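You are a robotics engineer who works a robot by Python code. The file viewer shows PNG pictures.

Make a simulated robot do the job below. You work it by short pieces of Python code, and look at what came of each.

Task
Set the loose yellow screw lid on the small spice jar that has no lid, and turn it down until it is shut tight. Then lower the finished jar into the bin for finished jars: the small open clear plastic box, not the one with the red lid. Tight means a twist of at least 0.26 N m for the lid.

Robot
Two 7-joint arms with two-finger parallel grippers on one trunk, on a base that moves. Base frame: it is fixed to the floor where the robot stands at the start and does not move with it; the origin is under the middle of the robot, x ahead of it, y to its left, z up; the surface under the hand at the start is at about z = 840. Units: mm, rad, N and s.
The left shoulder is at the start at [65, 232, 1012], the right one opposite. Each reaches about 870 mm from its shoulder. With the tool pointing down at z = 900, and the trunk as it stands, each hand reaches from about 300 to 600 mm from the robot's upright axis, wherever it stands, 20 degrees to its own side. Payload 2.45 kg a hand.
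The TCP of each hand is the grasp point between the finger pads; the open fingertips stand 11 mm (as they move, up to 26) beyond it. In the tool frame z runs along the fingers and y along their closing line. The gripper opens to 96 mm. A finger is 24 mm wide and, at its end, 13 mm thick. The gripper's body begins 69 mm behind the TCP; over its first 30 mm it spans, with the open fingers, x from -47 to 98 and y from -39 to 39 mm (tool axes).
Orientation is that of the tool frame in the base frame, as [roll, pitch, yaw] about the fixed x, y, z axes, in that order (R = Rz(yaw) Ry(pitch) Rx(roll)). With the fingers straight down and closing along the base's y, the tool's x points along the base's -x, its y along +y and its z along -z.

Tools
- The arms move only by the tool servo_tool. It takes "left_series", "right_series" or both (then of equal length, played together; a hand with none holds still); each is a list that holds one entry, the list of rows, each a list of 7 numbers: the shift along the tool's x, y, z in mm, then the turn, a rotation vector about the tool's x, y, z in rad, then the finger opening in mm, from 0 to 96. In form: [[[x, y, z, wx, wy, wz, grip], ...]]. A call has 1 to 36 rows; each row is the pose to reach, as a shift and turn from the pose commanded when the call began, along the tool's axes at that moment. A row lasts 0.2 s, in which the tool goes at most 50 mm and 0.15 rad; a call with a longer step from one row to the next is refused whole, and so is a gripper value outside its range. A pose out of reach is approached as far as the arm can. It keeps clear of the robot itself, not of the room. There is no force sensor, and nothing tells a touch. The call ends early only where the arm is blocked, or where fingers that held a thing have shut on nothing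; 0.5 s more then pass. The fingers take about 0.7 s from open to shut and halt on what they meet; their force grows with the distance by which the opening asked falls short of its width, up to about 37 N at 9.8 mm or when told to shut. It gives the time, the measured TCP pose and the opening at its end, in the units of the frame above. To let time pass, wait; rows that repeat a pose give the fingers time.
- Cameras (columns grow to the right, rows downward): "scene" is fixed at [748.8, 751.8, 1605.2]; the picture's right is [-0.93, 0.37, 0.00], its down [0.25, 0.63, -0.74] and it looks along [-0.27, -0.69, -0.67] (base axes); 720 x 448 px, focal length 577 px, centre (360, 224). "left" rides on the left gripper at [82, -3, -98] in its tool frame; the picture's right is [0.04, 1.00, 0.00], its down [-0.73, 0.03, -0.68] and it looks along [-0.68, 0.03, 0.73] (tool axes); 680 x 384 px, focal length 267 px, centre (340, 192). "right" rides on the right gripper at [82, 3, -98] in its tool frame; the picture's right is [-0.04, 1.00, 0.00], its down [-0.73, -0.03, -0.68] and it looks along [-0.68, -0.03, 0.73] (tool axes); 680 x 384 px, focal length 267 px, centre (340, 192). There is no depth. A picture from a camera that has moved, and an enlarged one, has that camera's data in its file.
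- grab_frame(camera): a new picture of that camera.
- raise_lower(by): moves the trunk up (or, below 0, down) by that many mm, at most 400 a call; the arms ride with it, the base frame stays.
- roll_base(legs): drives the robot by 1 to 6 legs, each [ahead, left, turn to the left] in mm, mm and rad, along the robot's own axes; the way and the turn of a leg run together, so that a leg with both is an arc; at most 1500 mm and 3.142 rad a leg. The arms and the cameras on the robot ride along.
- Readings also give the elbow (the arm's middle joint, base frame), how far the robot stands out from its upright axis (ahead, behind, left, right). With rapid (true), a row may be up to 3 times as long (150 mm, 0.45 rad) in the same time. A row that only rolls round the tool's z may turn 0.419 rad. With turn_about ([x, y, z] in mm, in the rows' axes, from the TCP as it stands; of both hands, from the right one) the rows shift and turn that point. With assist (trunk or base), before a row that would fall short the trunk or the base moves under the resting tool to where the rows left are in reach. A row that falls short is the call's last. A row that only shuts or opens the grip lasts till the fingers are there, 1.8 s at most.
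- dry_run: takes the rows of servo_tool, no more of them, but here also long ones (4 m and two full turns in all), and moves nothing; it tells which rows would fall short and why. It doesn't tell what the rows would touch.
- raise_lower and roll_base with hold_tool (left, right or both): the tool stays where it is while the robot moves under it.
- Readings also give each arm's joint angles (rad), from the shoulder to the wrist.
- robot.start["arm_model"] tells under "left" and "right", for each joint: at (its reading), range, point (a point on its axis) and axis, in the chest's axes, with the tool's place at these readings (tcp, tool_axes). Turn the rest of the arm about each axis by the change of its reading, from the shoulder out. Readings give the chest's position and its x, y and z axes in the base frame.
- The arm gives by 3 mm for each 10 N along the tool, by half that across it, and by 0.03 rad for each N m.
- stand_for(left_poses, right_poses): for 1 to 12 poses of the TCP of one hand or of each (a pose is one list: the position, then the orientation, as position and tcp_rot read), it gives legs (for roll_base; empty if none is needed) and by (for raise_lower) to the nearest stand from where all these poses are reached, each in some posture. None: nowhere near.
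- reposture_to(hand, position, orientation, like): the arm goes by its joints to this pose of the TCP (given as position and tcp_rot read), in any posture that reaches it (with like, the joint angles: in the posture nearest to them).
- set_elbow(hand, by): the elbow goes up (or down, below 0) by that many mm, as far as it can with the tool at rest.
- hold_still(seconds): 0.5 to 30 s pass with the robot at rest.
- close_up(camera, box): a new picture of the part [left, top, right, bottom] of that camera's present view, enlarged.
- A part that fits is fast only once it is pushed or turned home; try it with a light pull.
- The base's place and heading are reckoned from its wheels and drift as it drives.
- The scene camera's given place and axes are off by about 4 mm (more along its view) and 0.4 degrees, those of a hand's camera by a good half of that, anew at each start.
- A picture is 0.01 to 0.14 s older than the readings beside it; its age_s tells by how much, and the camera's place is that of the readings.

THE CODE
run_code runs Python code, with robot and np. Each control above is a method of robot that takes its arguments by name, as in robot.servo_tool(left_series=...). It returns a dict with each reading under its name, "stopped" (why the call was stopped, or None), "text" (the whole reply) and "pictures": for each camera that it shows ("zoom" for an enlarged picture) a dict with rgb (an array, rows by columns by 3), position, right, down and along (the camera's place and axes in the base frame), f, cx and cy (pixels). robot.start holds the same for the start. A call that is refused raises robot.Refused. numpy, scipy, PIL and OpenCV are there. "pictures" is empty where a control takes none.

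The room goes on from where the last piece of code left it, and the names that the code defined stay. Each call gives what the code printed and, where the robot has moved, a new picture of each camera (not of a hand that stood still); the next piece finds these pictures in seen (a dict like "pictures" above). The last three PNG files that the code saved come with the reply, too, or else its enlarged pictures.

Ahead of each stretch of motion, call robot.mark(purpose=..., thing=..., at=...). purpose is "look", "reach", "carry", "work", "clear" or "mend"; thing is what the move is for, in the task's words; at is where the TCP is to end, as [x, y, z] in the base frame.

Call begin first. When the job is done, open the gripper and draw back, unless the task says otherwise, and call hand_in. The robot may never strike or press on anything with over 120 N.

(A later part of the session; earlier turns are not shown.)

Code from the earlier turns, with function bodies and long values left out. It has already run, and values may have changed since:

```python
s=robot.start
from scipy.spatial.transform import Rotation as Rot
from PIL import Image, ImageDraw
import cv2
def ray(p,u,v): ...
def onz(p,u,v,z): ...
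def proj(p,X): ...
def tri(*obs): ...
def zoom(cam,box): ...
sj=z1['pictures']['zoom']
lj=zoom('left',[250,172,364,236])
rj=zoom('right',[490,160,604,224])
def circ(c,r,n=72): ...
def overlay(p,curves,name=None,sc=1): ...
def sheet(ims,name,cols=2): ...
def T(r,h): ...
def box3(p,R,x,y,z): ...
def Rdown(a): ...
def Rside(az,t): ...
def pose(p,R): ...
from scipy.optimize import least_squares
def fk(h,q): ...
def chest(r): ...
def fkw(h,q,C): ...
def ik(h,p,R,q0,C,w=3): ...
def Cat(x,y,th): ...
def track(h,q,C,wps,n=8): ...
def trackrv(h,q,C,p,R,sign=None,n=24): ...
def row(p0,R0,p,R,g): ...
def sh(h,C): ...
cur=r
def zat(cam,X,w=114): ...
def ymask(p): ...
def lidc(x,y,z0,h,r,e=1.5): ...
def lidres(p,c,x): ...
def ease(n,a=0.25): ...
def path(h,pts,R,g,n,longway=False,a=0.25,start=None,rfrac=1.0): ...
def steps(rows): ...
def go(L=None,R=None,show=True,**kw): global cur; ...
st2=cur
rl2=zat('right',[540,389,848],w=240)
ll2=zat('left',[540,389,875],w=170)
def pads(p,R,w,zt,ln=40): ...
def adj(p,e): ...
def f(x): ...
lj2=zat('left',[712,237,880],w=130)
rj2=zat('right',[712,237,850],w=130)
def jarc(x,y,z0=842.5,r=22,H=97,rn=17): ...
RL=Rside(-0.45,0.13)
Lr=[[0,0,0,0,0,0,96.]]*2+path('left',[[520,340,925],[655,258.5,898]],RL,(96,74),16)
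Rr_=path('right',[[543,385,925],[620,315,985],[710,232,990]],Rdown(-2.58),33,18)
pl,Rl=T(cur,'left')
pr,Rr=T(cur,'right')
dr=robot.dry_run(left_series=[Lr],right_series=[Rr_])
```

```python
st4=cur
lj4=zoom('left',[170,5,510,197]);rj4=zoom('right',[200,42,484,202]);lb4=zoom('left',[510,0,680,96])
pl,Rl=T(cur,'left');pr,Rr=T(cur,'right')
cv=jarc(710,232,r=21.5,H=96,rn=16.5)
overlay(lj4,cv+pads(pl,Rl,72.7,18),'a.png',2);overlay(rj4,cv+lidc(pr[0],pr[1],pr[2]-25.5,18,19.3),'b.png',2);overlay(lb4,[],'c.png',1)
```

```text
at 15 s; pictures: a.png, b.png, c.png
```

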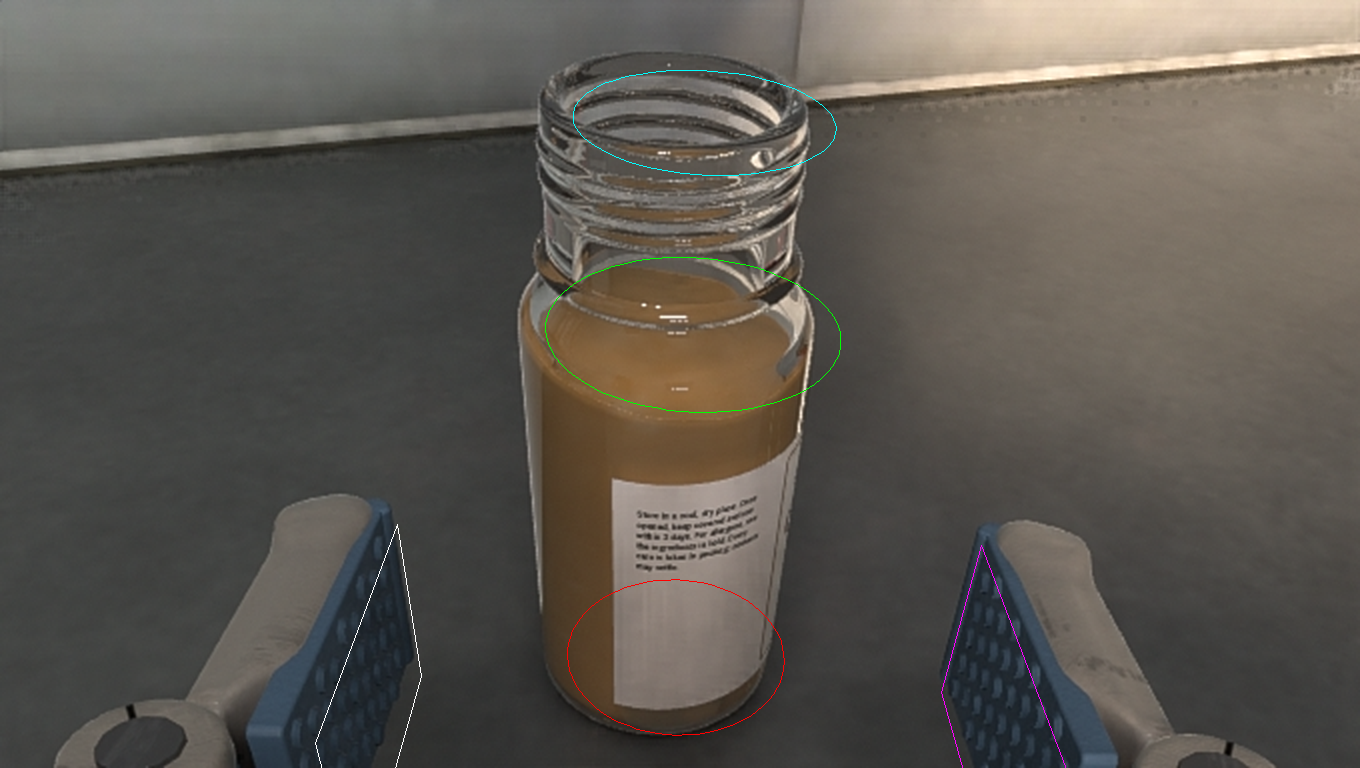

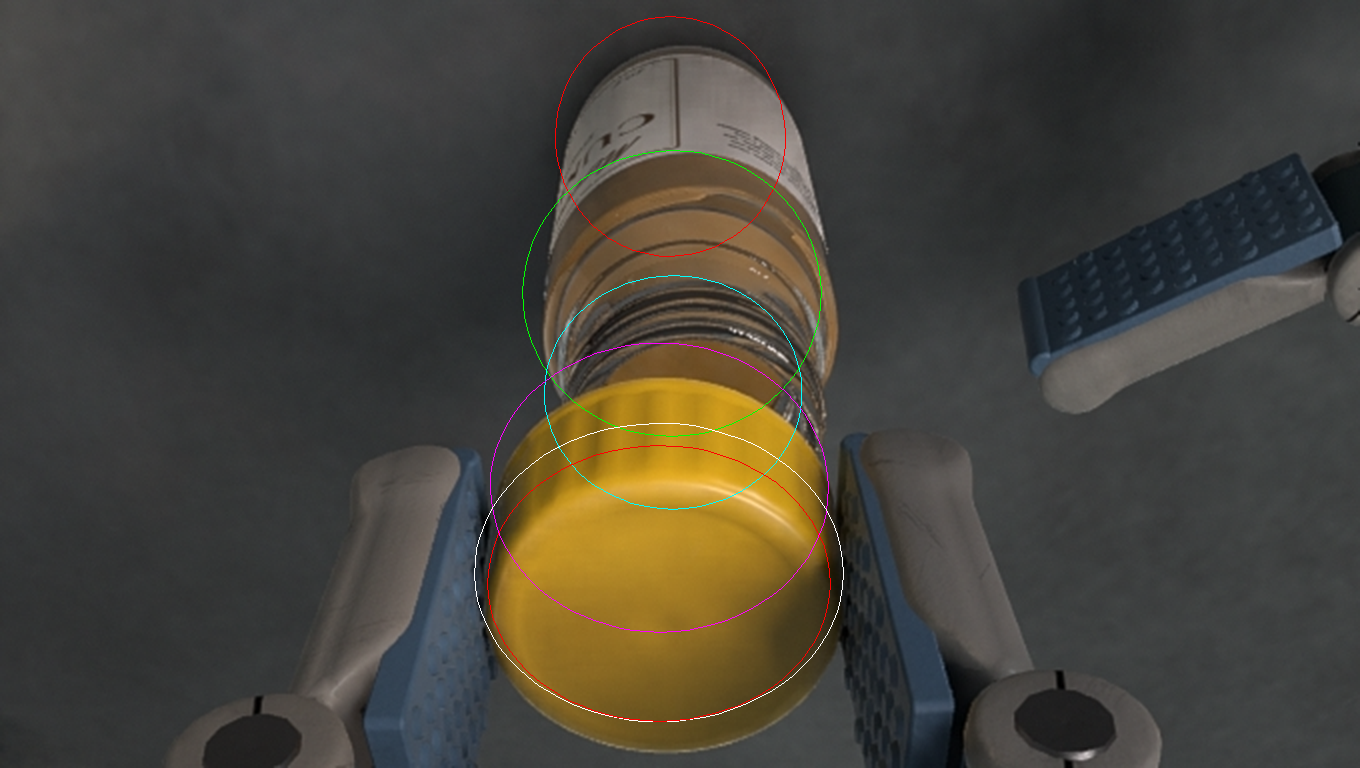

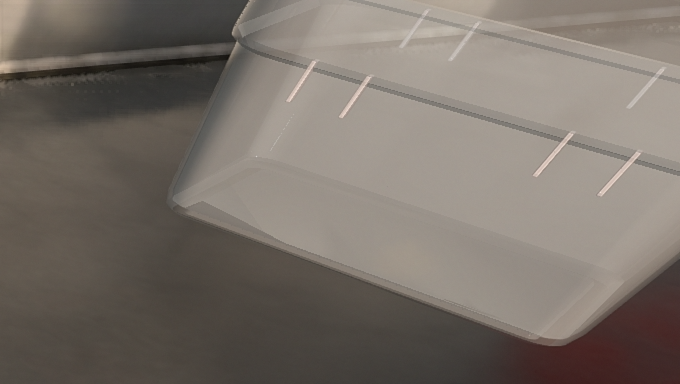

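```python
g_=robot.grab_frame(camera='right');print(g_['text']);print([k for k in g_])
def camtool(p,h,r):
    P_,R_=T(r,h);return (R_.T@(p['position']-P_)).round(1),(R_.T@p['along']).round(4),(R_.T@p['right']).round(4)
print(camtool(s['pictures']['right'],'right',s));print(camtool(rl2,'right',st2));print(camtool(rj4,'right',cur));print(camtool(g_['pictures']['right'],'right',cur))
print(camtool(s['pictures']['left'],'left',s));print(camtool(ll2,'left',st2));print(camtool(lj4,'left',cur))
print(cur['pictures'].keys())
for r_ in (s,st2,st4):
  for h in('left','right'):
    p_,R_,_=fkw(h,r_[h+'_joint angles'],chest(r_));P_,RR=T(r_,h);print(h,(P_-p_).round(1),Rot.from_matrix(RR@R_.T).as_rotvec().round(4))
```

```text
taken
['stopped', 'text', 'taken', 'pictures']
(array([ 82.3,   2.3, -97.6]), array([-0.6799, -0.0277,  0.7328]), array([-4.030e-02,  9.992e-01,  4.000e-04]))
(array([ 83. ,   5. , -96.6]), array([-0.6778, -0.0294,  0.7348]), array([-0.0412,  0.9992,  0.0021]))
(array([ 81. ,   4.3, -99.1]), array([-0.6787, -0.0264,  0.734 ]), array([-3.930e-02,  9.993e-01, -3.000e-04]))
(array([ 81. ,   4.3, -99.1]), array([-0.6787, -0.0264,  0.734 ]), array([-3.930e-02,  9.993e-01, -3.000e-04]))
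(array([ 83.4,  -3.7, -97. ]), array([-0.6777,  0.0287,  0.7348]), array([ 0.0401,  0.9992, -0.002 ]))
(array([ 82.1,  -4. , -96.5]), array([-0.6776,  0.0285,  0.7349]), array([ 0.04  ,  0.9992, -0.0019]))
(array([ 82.6,  -4.2, -97.4]), array([-0.6786,  0.0271,  0.7339]), array([4.000e-02, 9.992e-01, 1.000e-04]))
dict_keys([])
left [ 5.   1.5 -3.6] [-0.0012  0.0048 -0.    ]
right [ 4.7  3.  -3.2] [0.0004 0.0064 0.001 ]
left [ 2.5  2.2 -2.6] [-0.0021  0.0028  0.0007]
right [ 2.8  2.7 -3.3] [-0.0011  0.0043 -0.0014]
left [ 3.3  1.7 -3.5] [-0.0053  0.0036 -0.0007]
right [ 4.   1.5 -4.5] [-0.0054  0.0039 -0.0006]
at 15 s; pictures: none, as the robot has not moved
```

```python
Lr=path('left',[[707.7,236.7,891]],RL,(73,58),7,a=0.35);Lr+= [Lr[-1][:6]+[47.],Lr[-1][:6]+[30.]]
Rr_=path('right',[[711,234.7,973]],Rdown(-2.58),33,7,a=0.35);Rr_+=[Rr_[-1]]*2
dr=robot.dry_run(left_series=[Lr],right_series=[Rr_]);print(dr['text'])
if 'every row' in dr['text']:
    robot.mark(purpose='reach',thing='small spice jar',at=[707.7,236.7,891])
    go(Lr,Rr_)
    st5=cur
    lj5=zoom('left',[170,0,510,192]);rj5=zoom('right',[200,42,484,202]);sj5=zoom('scene',[200,325,320,400])
    overlay(lj5,[],'a.png',2);overlay(rj5,[],'b.png',2);overlay(sj5,[],'c.png',2)
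```

```text
every row is in reach
stopped: None t 17.6 chest [32.2, 186.1, 1014.9]
left [709.5, 235.4, 891.9] [-3.128, -1.443, -0.468] 41.8 [1.808, -0.215, -1.941, 1.002, 2.573, 0.244, 2.398] [255.3, 477.8, 1009.6]
right [711.5, 235.2, 975.2] [-3.141, 0.002, -2.581] 38.7 [2.199, 0.574, -1.848, 0.956, -1.271, 1.726, -2.793] [491.9, 6.8, 1129.3]
at 18 s; pictures: scene, right, left, a.png, b.png, c.png
```

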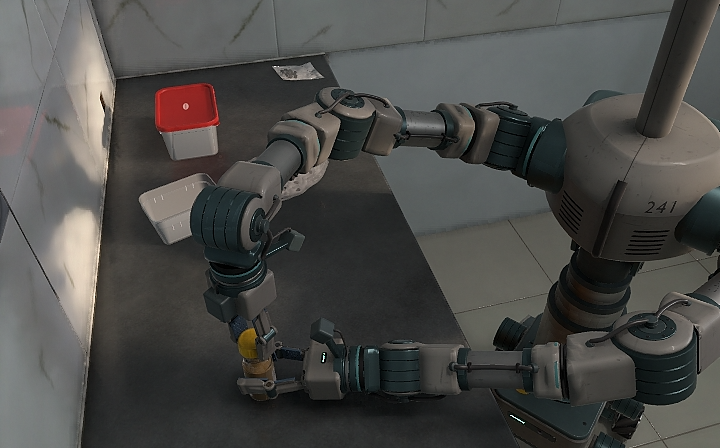

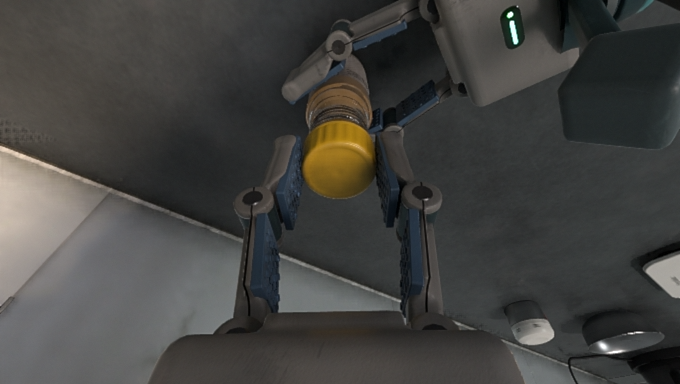

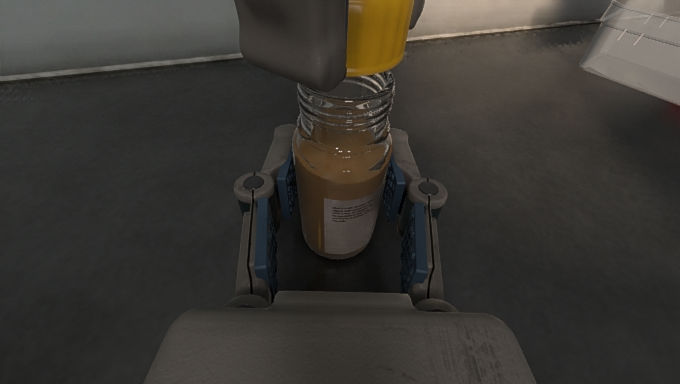

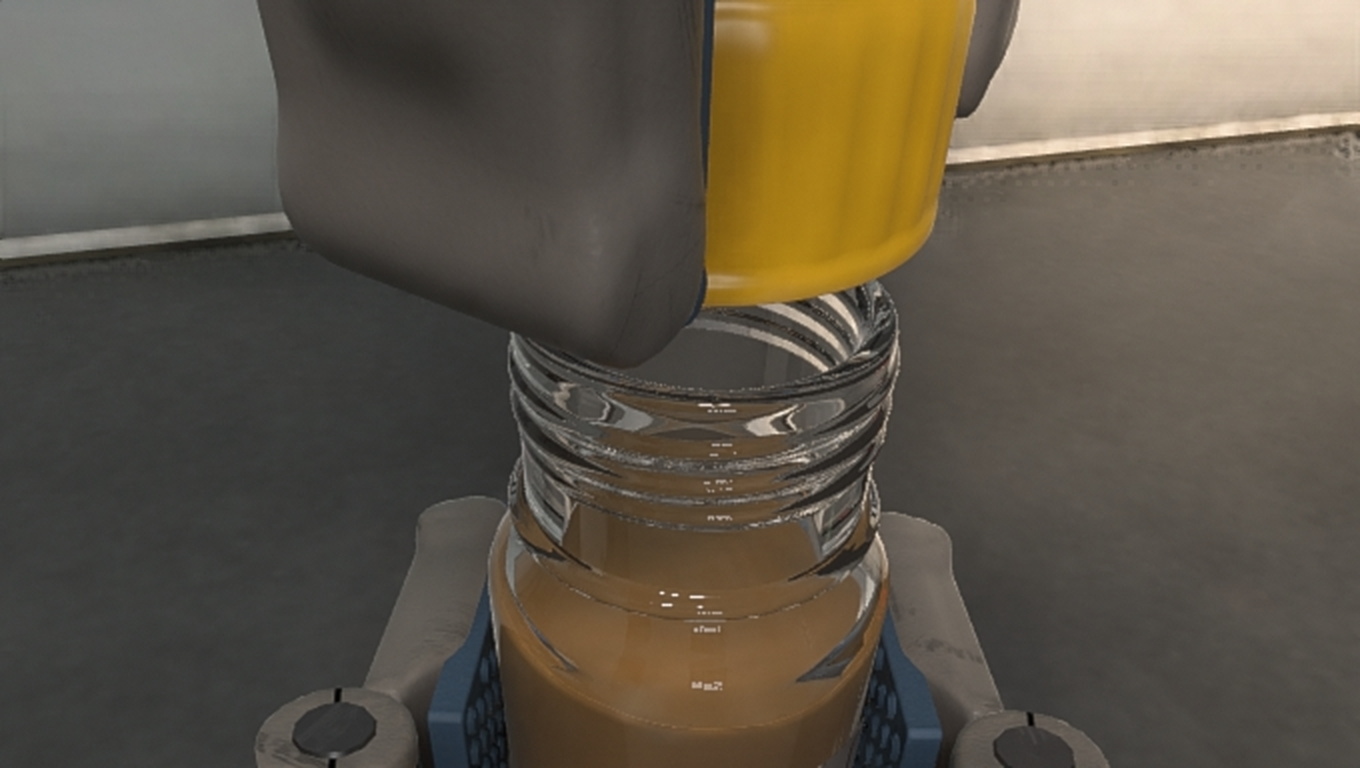

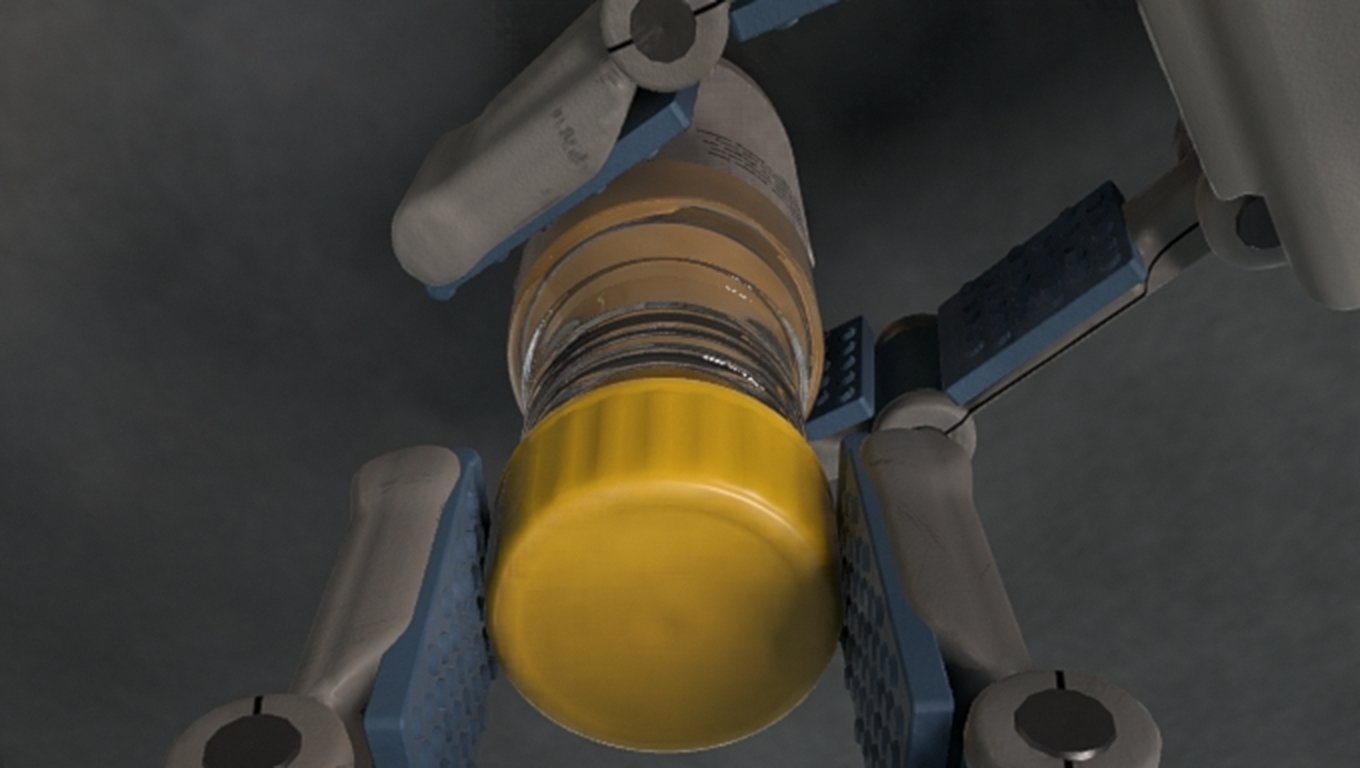

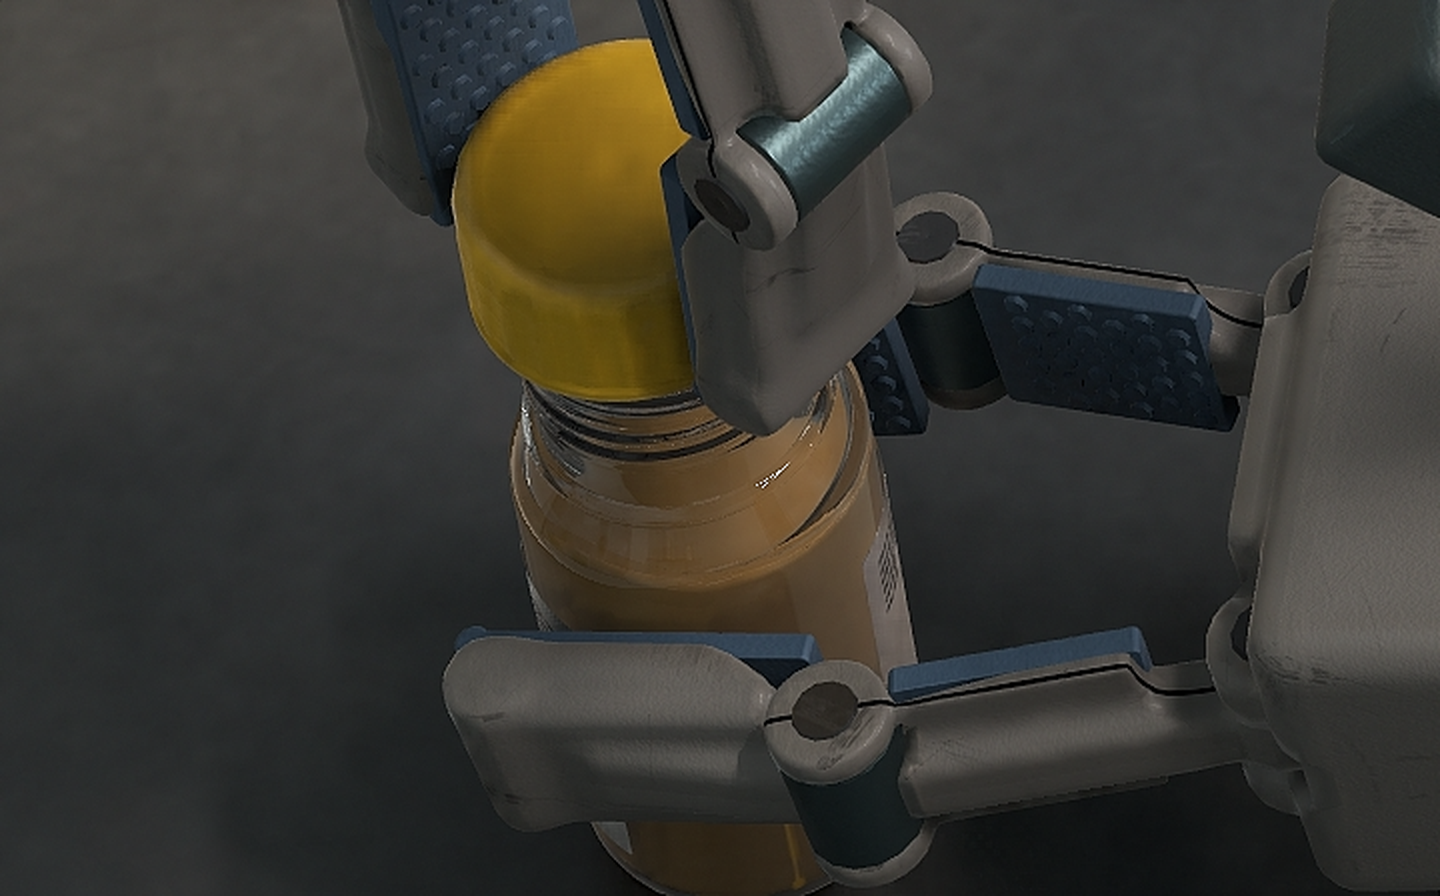

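```python
def edge_res(p,pts,curves,sc=2):
    # signed distance (mm) of picked outline points from the convex outline of curves
    X=np.vstack(curves);uv=proj(p,X);dist=(X.mean(0)-p['position'])@p['along']
    DD=np.array([[np.cos(t),np.sin(t)] for t in np.linspace(0,2*np.pi,720,endpoint=False)])
    h=(uv@DD.T).max(0);return ((np.array(pts)/sc)@DD.T-h).max(1)*dist/p['f']
body=lambda x,y,z:[circ([x,y,z-40],21.3),circ([x,y,z+0],21.3)]
obs={'L':(lj5,[(710,307),(760,305),(820,296),(880,277),(915,253),(935,220),(945,180),(960,100),(975,10)],[(489,570),(889,580),(497,625),(880,630)]),
     'R':(rj5,[(662,378),(600,387),(550,413),(515,450),(730,388),(780,415),(810,450),(668,751),(580,730),(520,682),(760,728),(815,680),(488,590),(840,590)],[(508,345),(823,345),(515,290),(815,270),(797,165)]),
     'S':(sj5,[(452,205),(462,270),(478,330),(520,375),(580,397),(640,400),(685,393),(478,125),(540,65),(630,39)],[(511,460),(520,530),(535,610),(880,450),(895,540),(912,640)])}
for k,(p,lp,jp) in obs.items():
    a=np.array(p['position'][:2])-[711,235];a/=np.linalg.norm(a);n=np.array([-a[1],a[0]])
    oj=least_squares(lambda x:edge_res(p,jp,body(*(np.array([711,235])+n*x[0]),909 if k!='S' else 885)),[0.],diff_step=None,x_scale=1)
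    ol=least_squares(lambda x:edge_res(p,lp,lidc(*(np.array([711,235])+n*x[0]),x[1],18,19.4 if k!='S' else 20.2)),[0.,949])
    print(k,'n',n.round(2),'jar',oj.x.round(2),oj.fun.round(1),'lid',ol.x.round(2),ol.fun.round(1))
ol=least_squares(lambda x:edge_res(lj5,obs['L'][1],lidc(x[0],x[1],x[2],18,19.4)),[711,235,949]);print(ol.x,ol.fun.round(2))
overlay(lj5,[circ([711,235,940],16.5),circ([711,235,909],21.3),circ([711,235,949],19.4),circ([711,235,920],18)],'a.png',2)
```

```text
L n [-0.46 -0.89] jar [0.9] [ 1.   1.2 -0.6 -0.7] lid [ -1.29 950.73] [-0.1 -0.  -0.   0.1  0.   0.1  0.1  0.  -0.3]
R n [ 0.5  -0.87] jar [0.84] [ 0.6 -0.1  0.6  0.3  1.3] lid [  1.03 951.05] [-0.8 -0.7 -0.6 -0.4 -0.7 -0.6 -0.8 -0.1 -0.6 -1.2 -0.3 -0.9 -1.2 -1.2]
S n [-1.    0.07] jar [2.55] [0.7 1.5 2.  0.9 0.8 3.3] lid [5.8000e-01 9.1872e+02] [-0.2  0.2  0.3  0.1 -0.2 -0.1  0.3 -0.4  0.2  0.2]
[713.18415344 234.84873182 949.79022817] [-0.01 -0.02 -0.02  0.05  0.01  0.07  0.16  0.02 -0.27]
at 18 s; pictures: a.png
```

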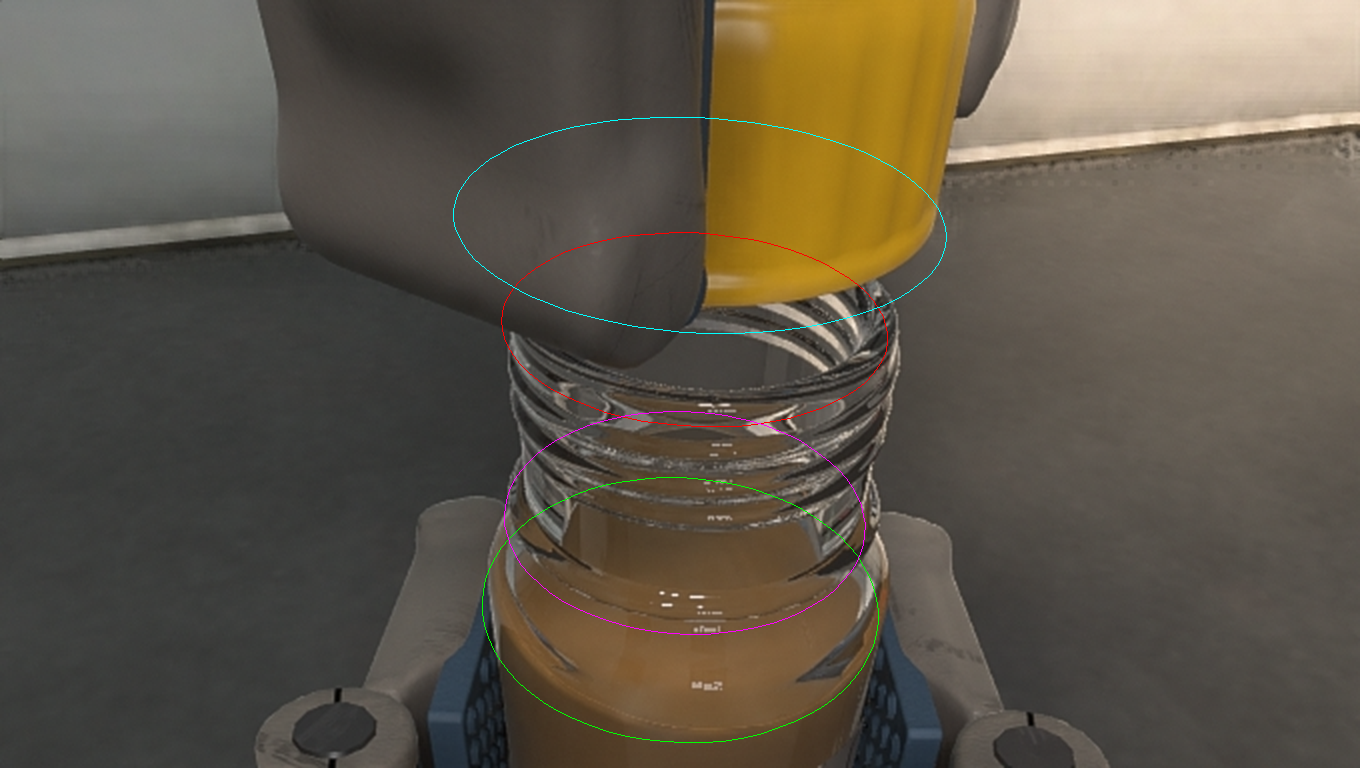

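```python
pr,Rr=T(cur,'right')
def rel(R0,d,g,w=(0,0,0)): return [float(v) for v in np.r_[R0.T@np.array(d,float),w,g]]
Rc=Rdown(-2.58)
rows=[rel(Rc,[-1.2,-0.6,-1],33),rel(Rc,[-1.9,-0.9,-3.5],33)]+[rel(Rc,[-1.9,-0.9,-z],33) for z in (6.5,9.5,12.5,15.5,18,19.5)]
robot.mark(purpose='carry',thing='yellow screw lid',at=[709.6,234.3,955.5])
go(R=rows)
def look(tag=None):
    a=zoom('left',[170,0,510,192]);b=zoom('right',[200,42,484,202]);c=zoom('scene',[200,325,320,400])
    overlay(a,[],'a.png',2);sheet([overlay(b,[]),overlay(c,[])],'b.png')
    return a,b,c
def lidlow(a):
    c=ymask(a);q=dict(lj5);pts=[]
    for u in np.arange(230,470,6)+0.5:
        m=c[c[:,0]==u]
        if len(m): pts.append((u,m[:,1].max()+0.5))
    return np.array(pts)
k6=look();print((lidlow(k6[0])*2).tolist());print((lidlow(lj5)*2).tolist())
```

```text
stopped: None t 19.7 chest [31.3, 184.6, 1016.3]
left [709.3, 235.3, 891.9] [-3.118, -1.446, -0.476] 41.8 [1.801, -0.218, -1.936, 0.988, 2.564, 0.237, 2.4] [255.4, 478.6, 1006.8]
right [707.2, 235.7, 964.2] [-3.131, 0.013, -2.581] 39.2 [2.185, 0.595, -1.848, 1.009, -1.286, 1.696, -2.765] [492.2, 1.5, 1121.0]
[[725.0, 464.0], [737.0, 462.0], [749.0, 462.0], [761.0, 462.0], [773.0, 458.0], [785.0, 458.0], [797.0, 456.0], [809.0, 452.0], [821.0, 448.0], [833.0, 444.0], [845.0, 440.0], [857.0, 434.0], [869.0, 430.0], [881.0, 422.0], [893.0, 410.0], [905.0, 398.0], [917.0, 382.0], [929.0, 350.0]]
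[[713.0, 306.0], [725.0, 306.0], [737.0, 306.0], [749.0, 306.0], [761.0, 302.0], [773.0, 302.0], [785.0, 302.0], [797.0, 302.0], [809.0, 298.0], [821.0, 294.0], [833.0, 292.0], [845.0, 290.0], [857.0, 286.0], [869.0, 280.0], [881.0, 276.0], [893.0, 270.0], [905.0, 262.0], [917.0, 250.0], [929.0, 230.0]]
at 20 s; pictures: scene, right, a.png, b.png
```

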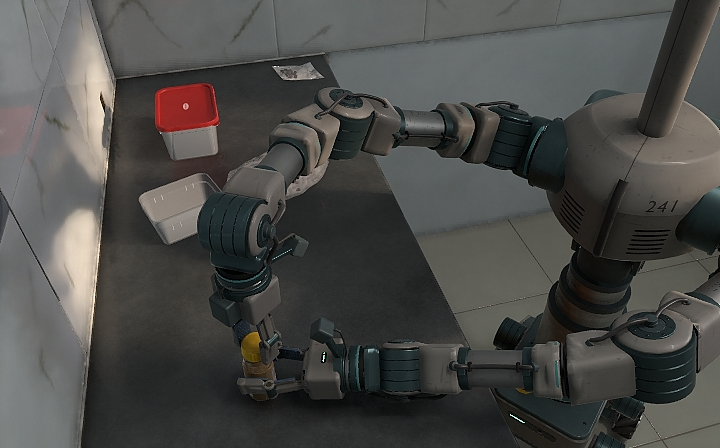

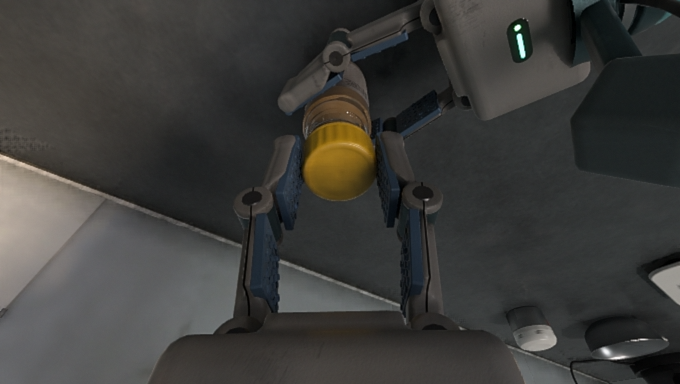

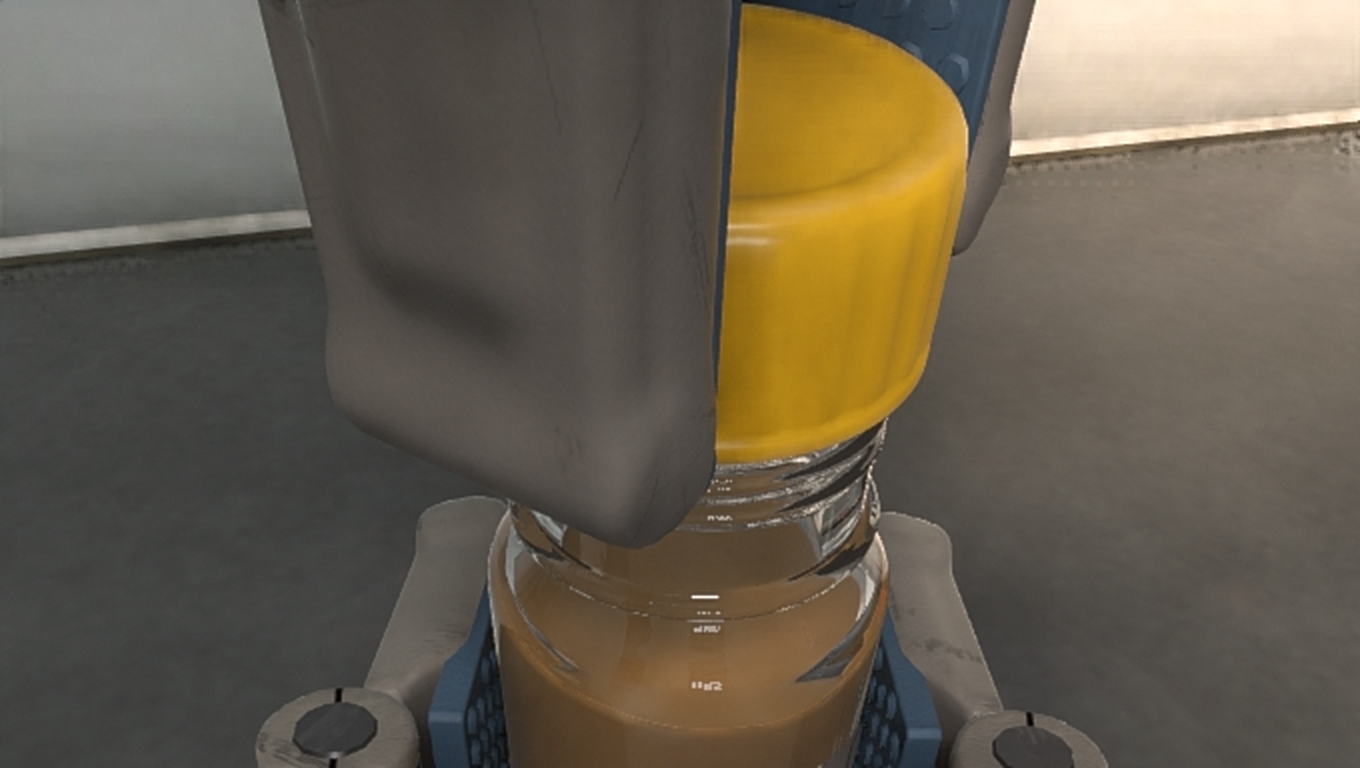

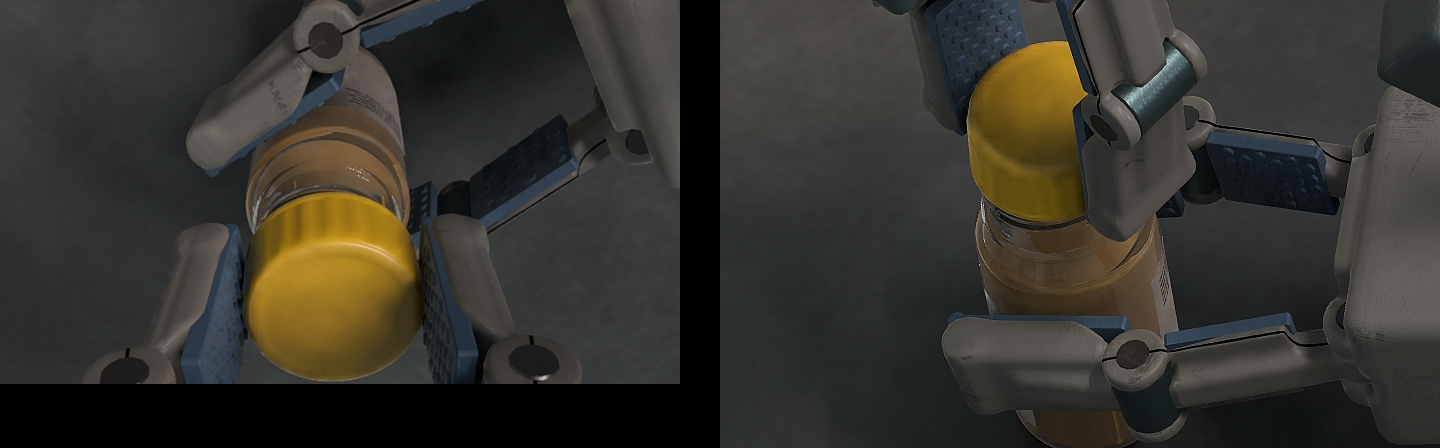

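```python
def lidt(x,y,z,a,b,h=18,r=19.2):
    R=Rot.from_rotvec([a,b,0]).as_matrix();return [c@R.T+[x,y,z] for c in lidc(0,0,0,h,r,2.0)]
def rightpts(a,umin):
    c=ymask(a);return c[(c[:,0]>umin)&(c[:,1]>2)][::4]*2
for nm,a in (('before',lj5),('now',k6[0])):
    pts=rightpts(a,376)
    ol=least_squares(lambda x:edge_res(lj5,pts,lidt(*x,0,0)),[711,235,945]);print(nm,ol.x.round(2),ol.fun.std().round(2))
    ol=least_squares(lambda x:np.r_[edge_res(lj5,pts,lidt(*x)),x[3:]*2],[711,235,945,0,0]);print(nm,ol.x.round(3),ol.fun.std().round(2))
q=dict(lj5);q['rgb']=k6[0]['rgb']
overlay(q,lidt(710.6,234.2,938,0,0)+[circ([710.6,234.2,921],18.2)],'a.png',2)
zr=zoom('right',[270,85,410,205]);overlay(zr,[],'b.png',2)
overlay(k6[2],[],'c.png',2)
```

```text
before [747.91 205.52 929.3 ] 1.83
before [7.00502e+02 2.46852e+02 9.50677e+02 1.81000e-01 1.60000e-01] 2.15
now [653.07 284.39 965.01] 0.87
now [6.89956e+02 2.55068e+02 9.53505e+02 2.84000e-01 1.19000e-01] 2.2
at 20 s; pictures: a.png, b.png, c.png
```

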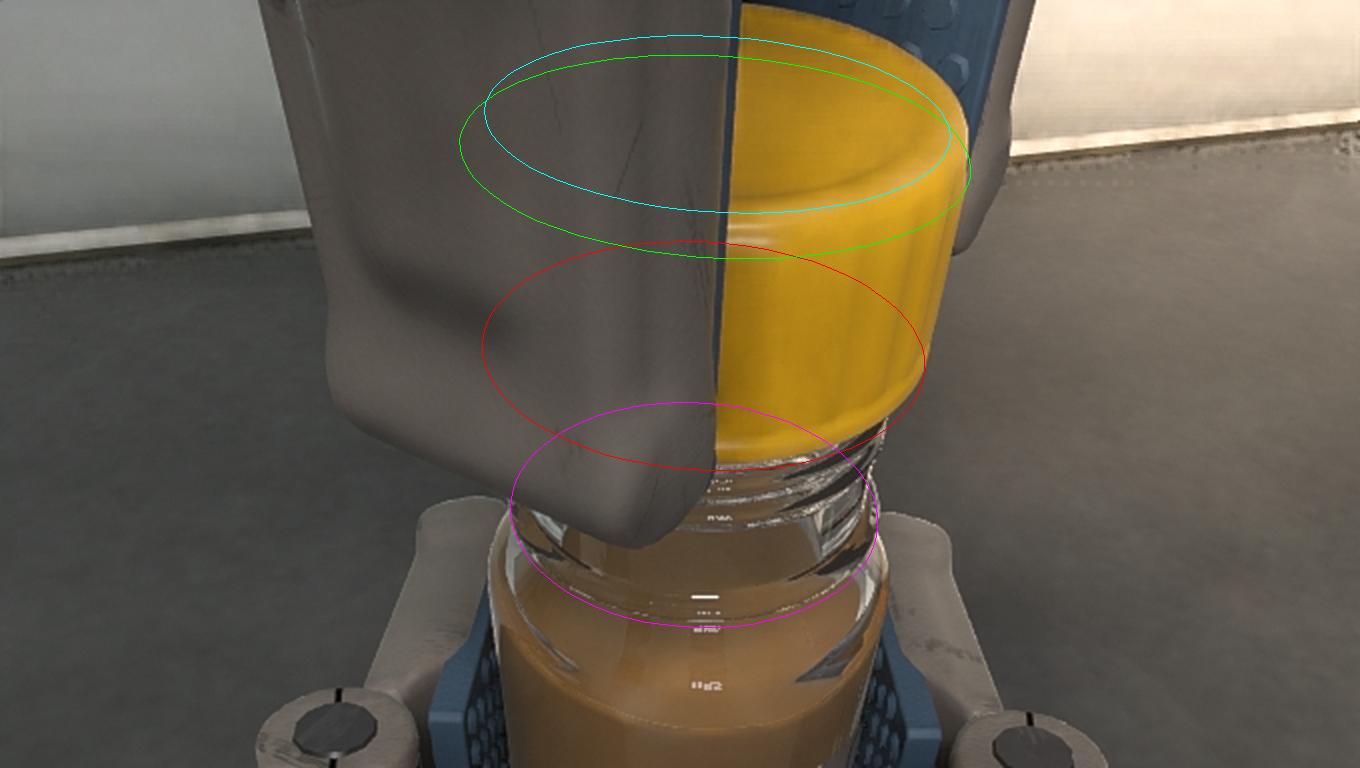

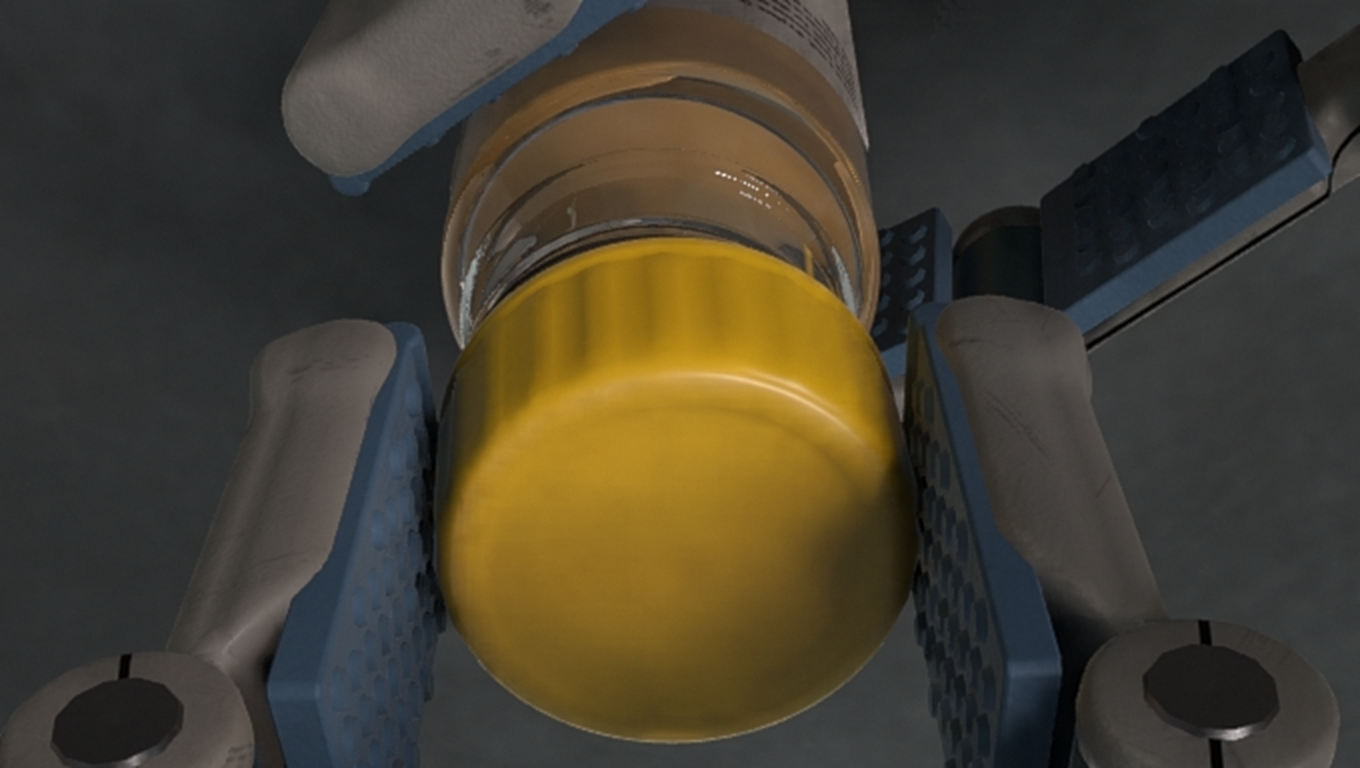

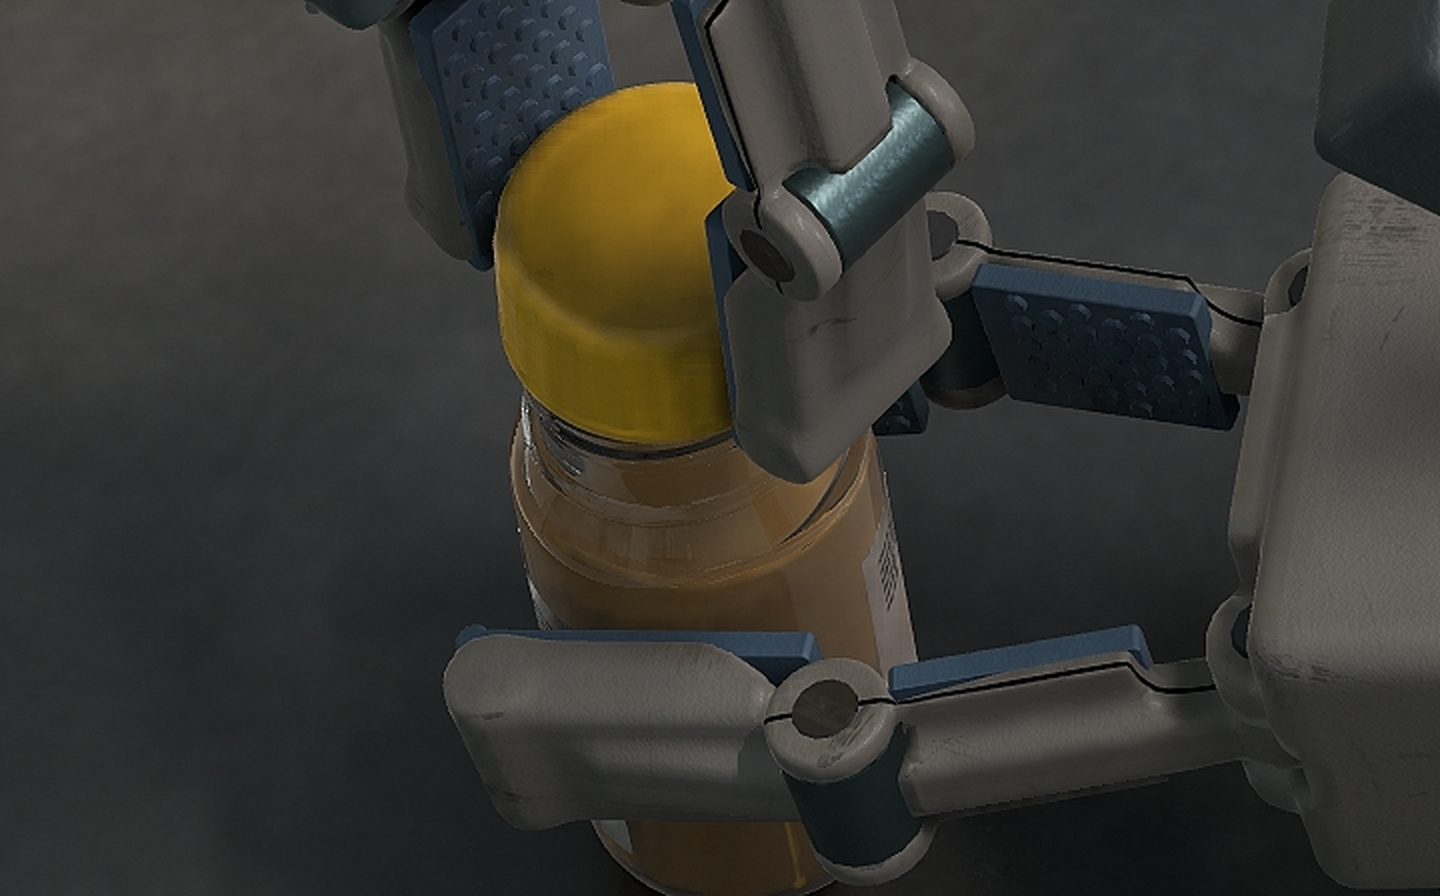

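```python
def ymask2(p,hlo=20,smin=170):
    hsv=cv2.cvtColor(cv2.GaussianBlur(p['rgb'],(3,3),0),cv2.COLOR_RGB2HSV)
    m=((hsv[...,0]>=hlo)&(hsv[...,0]<35)&(hsv[...,1]>smin)&(hsv[...,2]>35)).astype(np.uint8)
    m=cv2.morphologyEx(m,cv2.MORPH_OPEN,np.ones((5,5)))
    cs,_=cv2.findContours(m,cv2.RETR_EXTERNAL,cv2.CHAIN_APPROX_NONE)
    return max(cs,key=cv2.contourArea)[:,0,:].astype(float)+0.5
def dots(im,pts,col='red'):
    d=ImageDraw.Draw(im)
    for u,v in pts:d.point((u,v),fill=col)
    return im
cL0=ymask2(lj5);cL0=cL0[(cL0[:,0]>362)&(cL0[:,1]>3)]
cL1=ymask2(k6[0]);cL1=cL1[(cL1[:,0]>376)&(cL1[:,1]>3)]
cS0=ymask2(sj5);cS0=cS0[cS0[:,0]<320]
cS1=ymask2(k6[2]);cS1=cS1[cS1[:,0]<345]
sheet([dots(overlay(p,[]),c) for p,c in((lj5,cL0),(k6[0],cL1),(sj5,cS0),(k6[2],cS1))],'a.png')
# start picture of the jar resampled to the present zoom
M=np.array([[sj5['f']/sj['f'],0,sj5['cx']-sj['cx']*sj5['f']/sj['f']],[0,sj5['f']/sj['f'],sj5['cy']-sj['cy']*sj5['f']/sj['f']]])
w=cv2.warpAffine(sj['rgb'],M,(720,448))
ims=[]
for im in (w,sj5['rgb'],k6[2]['rgb']):
    I=Image.fromarray(np.clip(im[10:330,200:470]*1.8,0,255).astype(np.uint8)).resize((540,640),Image.LANCZOS);d=ImageDraw.Draw(I)
    for x in (100,110,120):d.line([(x,0),(x,640)],fill='cyan')
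    ims.append(I)
sheet(ims,'b.png',3)
```

```text
at 20 s; pictures: a.png, b.png
```

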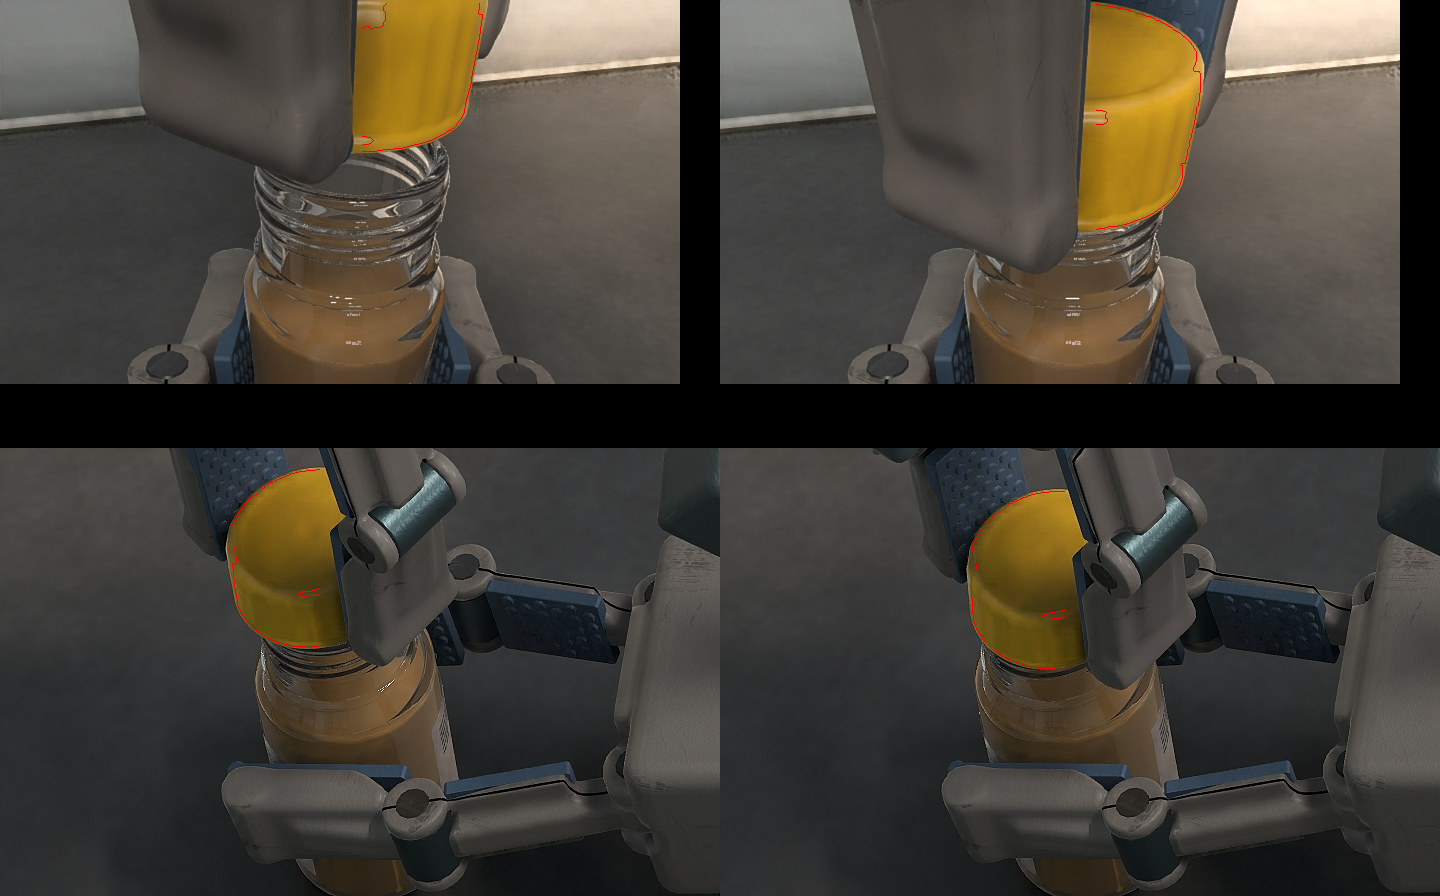

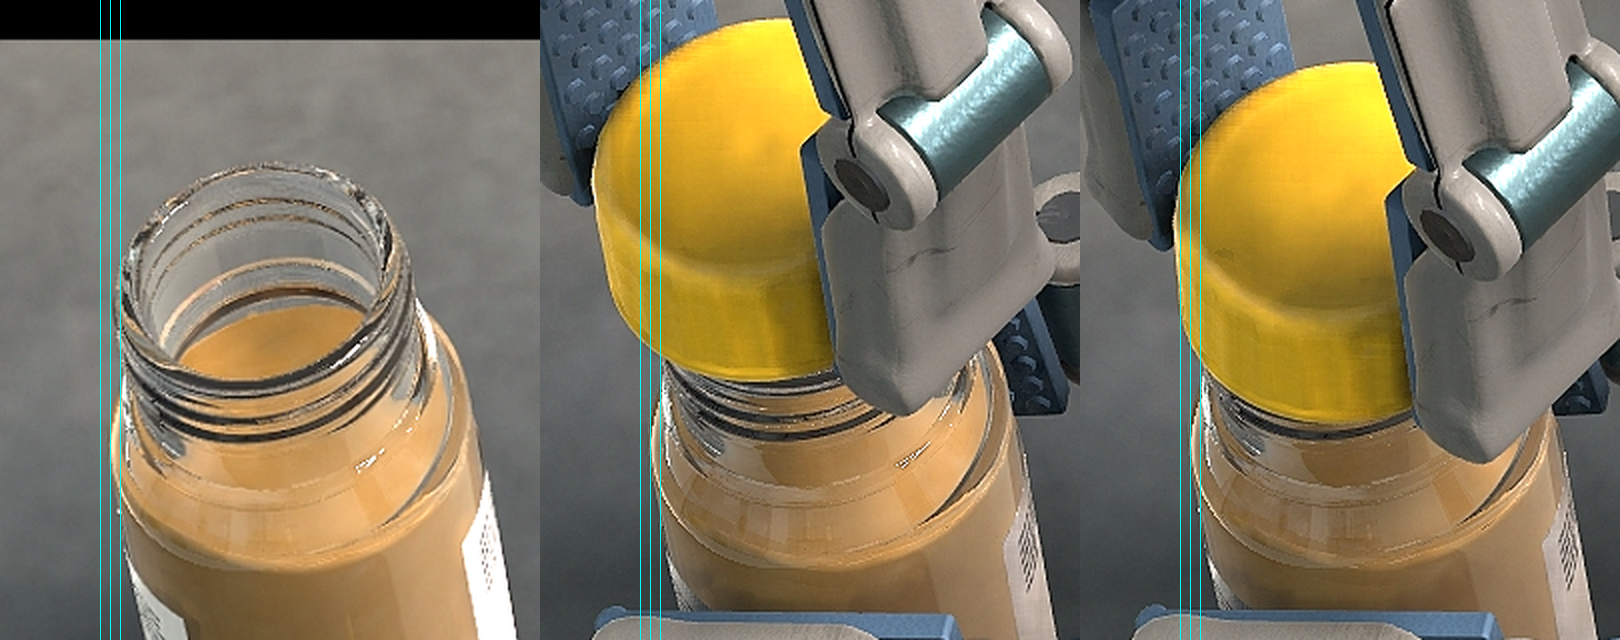

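```python
mp=[((200+u/2)*2,(10+v/2)*2) for u,v in [(121,280),(135,235),(170,195),(220,170),(280,162),(340,177),(380,207),(403,250)]]
om=least_squares(lambda x:edge_res(sj5,mp,[circ([x[0],x[1],940.5],x[2])]),[710,258,16.5]);print('scene mouth',om.x,om.fun.round(1))
sc=dict(sj5);sc['position']=sj5['position']+np.array([710.6-om.x[0],234.2-om.x[1],0])
L1=[(745,5),(800,11),(850,25),(900,50),(940,80),(960,105),(968,135),(962,190),(945,275),(930,350),(922,378),(905,402),(880,424),(845,442),(800,456),(760,462),(720,465)]
S1=[(497,250),(500,300),(512,365),(540,405),(590,433),(650,444),(700,440),(505,195),(535,145),(590,102),(650,84),(690,83)]
def f(x):
    A=lidt(*x[:3],0,0,x[8],x[9]);B=lidt(*x[3:8],x[8],x[9])
    return np.r_[edge_res(lj5,obs['L'][1],A),edge_res(sc,obs['S'][1],A),edge_res(lj5,L1,B),edge_res(sc,S1,B)]
o=least_squares(f,[713,235,950,710.6,234.2,939,0,0,18,19.3]);print(o.x.round(3),o.fun.round(1))
```

```text
scene mouth [710.70792594 257.31492092  16.29891684] [-0.3  0.1  0.3  0.2 -0.  -0.3 -0.2  0.3]
[ 7.12048e+02  2.35695e+02  9.50416e+02  7.09197e+02  2.35675e+02
  9.40780e+02 -4.00000e-02 -4.60000e-02  1.74830e+01  1.93270e+01] [-0.  -0.  -0.   0.1  0.   0.1  0.2  0.  -0.3 -0.2  0.2  0.3  0.1 -0.2
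 -0.1  0.3 -0.3  0.2  0.2 -0.1  0.  -0.  -0.2  0.   0.2 -0.3 -0.3 -0.1
  0.1  0.1  0.1  0.1  0.1 -0.  -0.1 -0.2 -0.4  0.1  0.3  0.3  0.  -0.2
 -0.2 -0.4 -0.1  0.3  0.3  0.2]
at 20 s; pictures: none, as the robot has not moved
```

```python
robot.mark(purpose='mend',thing='yellow screw lid',at=[710.1,233.7,966.5])
rows=[rel(Rc,[0,0,4],33),rel(Rc,[0.2,-0.2,8.5],33),rel(Rc,[0.5,-0.6,11],33)]
go(R=rows)
k7=look();overlay(k7[2],[],'c.png',2);overlay(k7[1],[],'b.png',2)
```

```text
stopped: None t 20.6 chest [32.8, 185.2, 1015.9]
left [709.4, 235.3, 892.0] [-3.119, -1.444, -0.476] 41.8 [1.81, -0.215, -1.941, 1.0, 2.573, 0.244, 2.398] [252.8, 478.7, 1011.9]
right [709.5, 234.2, 967.3] [-3.139, 0.003, -2.58] 39.2 [2.189, 0.59, -1.843, 0.988, -1.278, 1.712, -2.779] [490.7, 0.9, 1123.2]
at 21 s; pictures: scene, a.png, c.png, b.png
```

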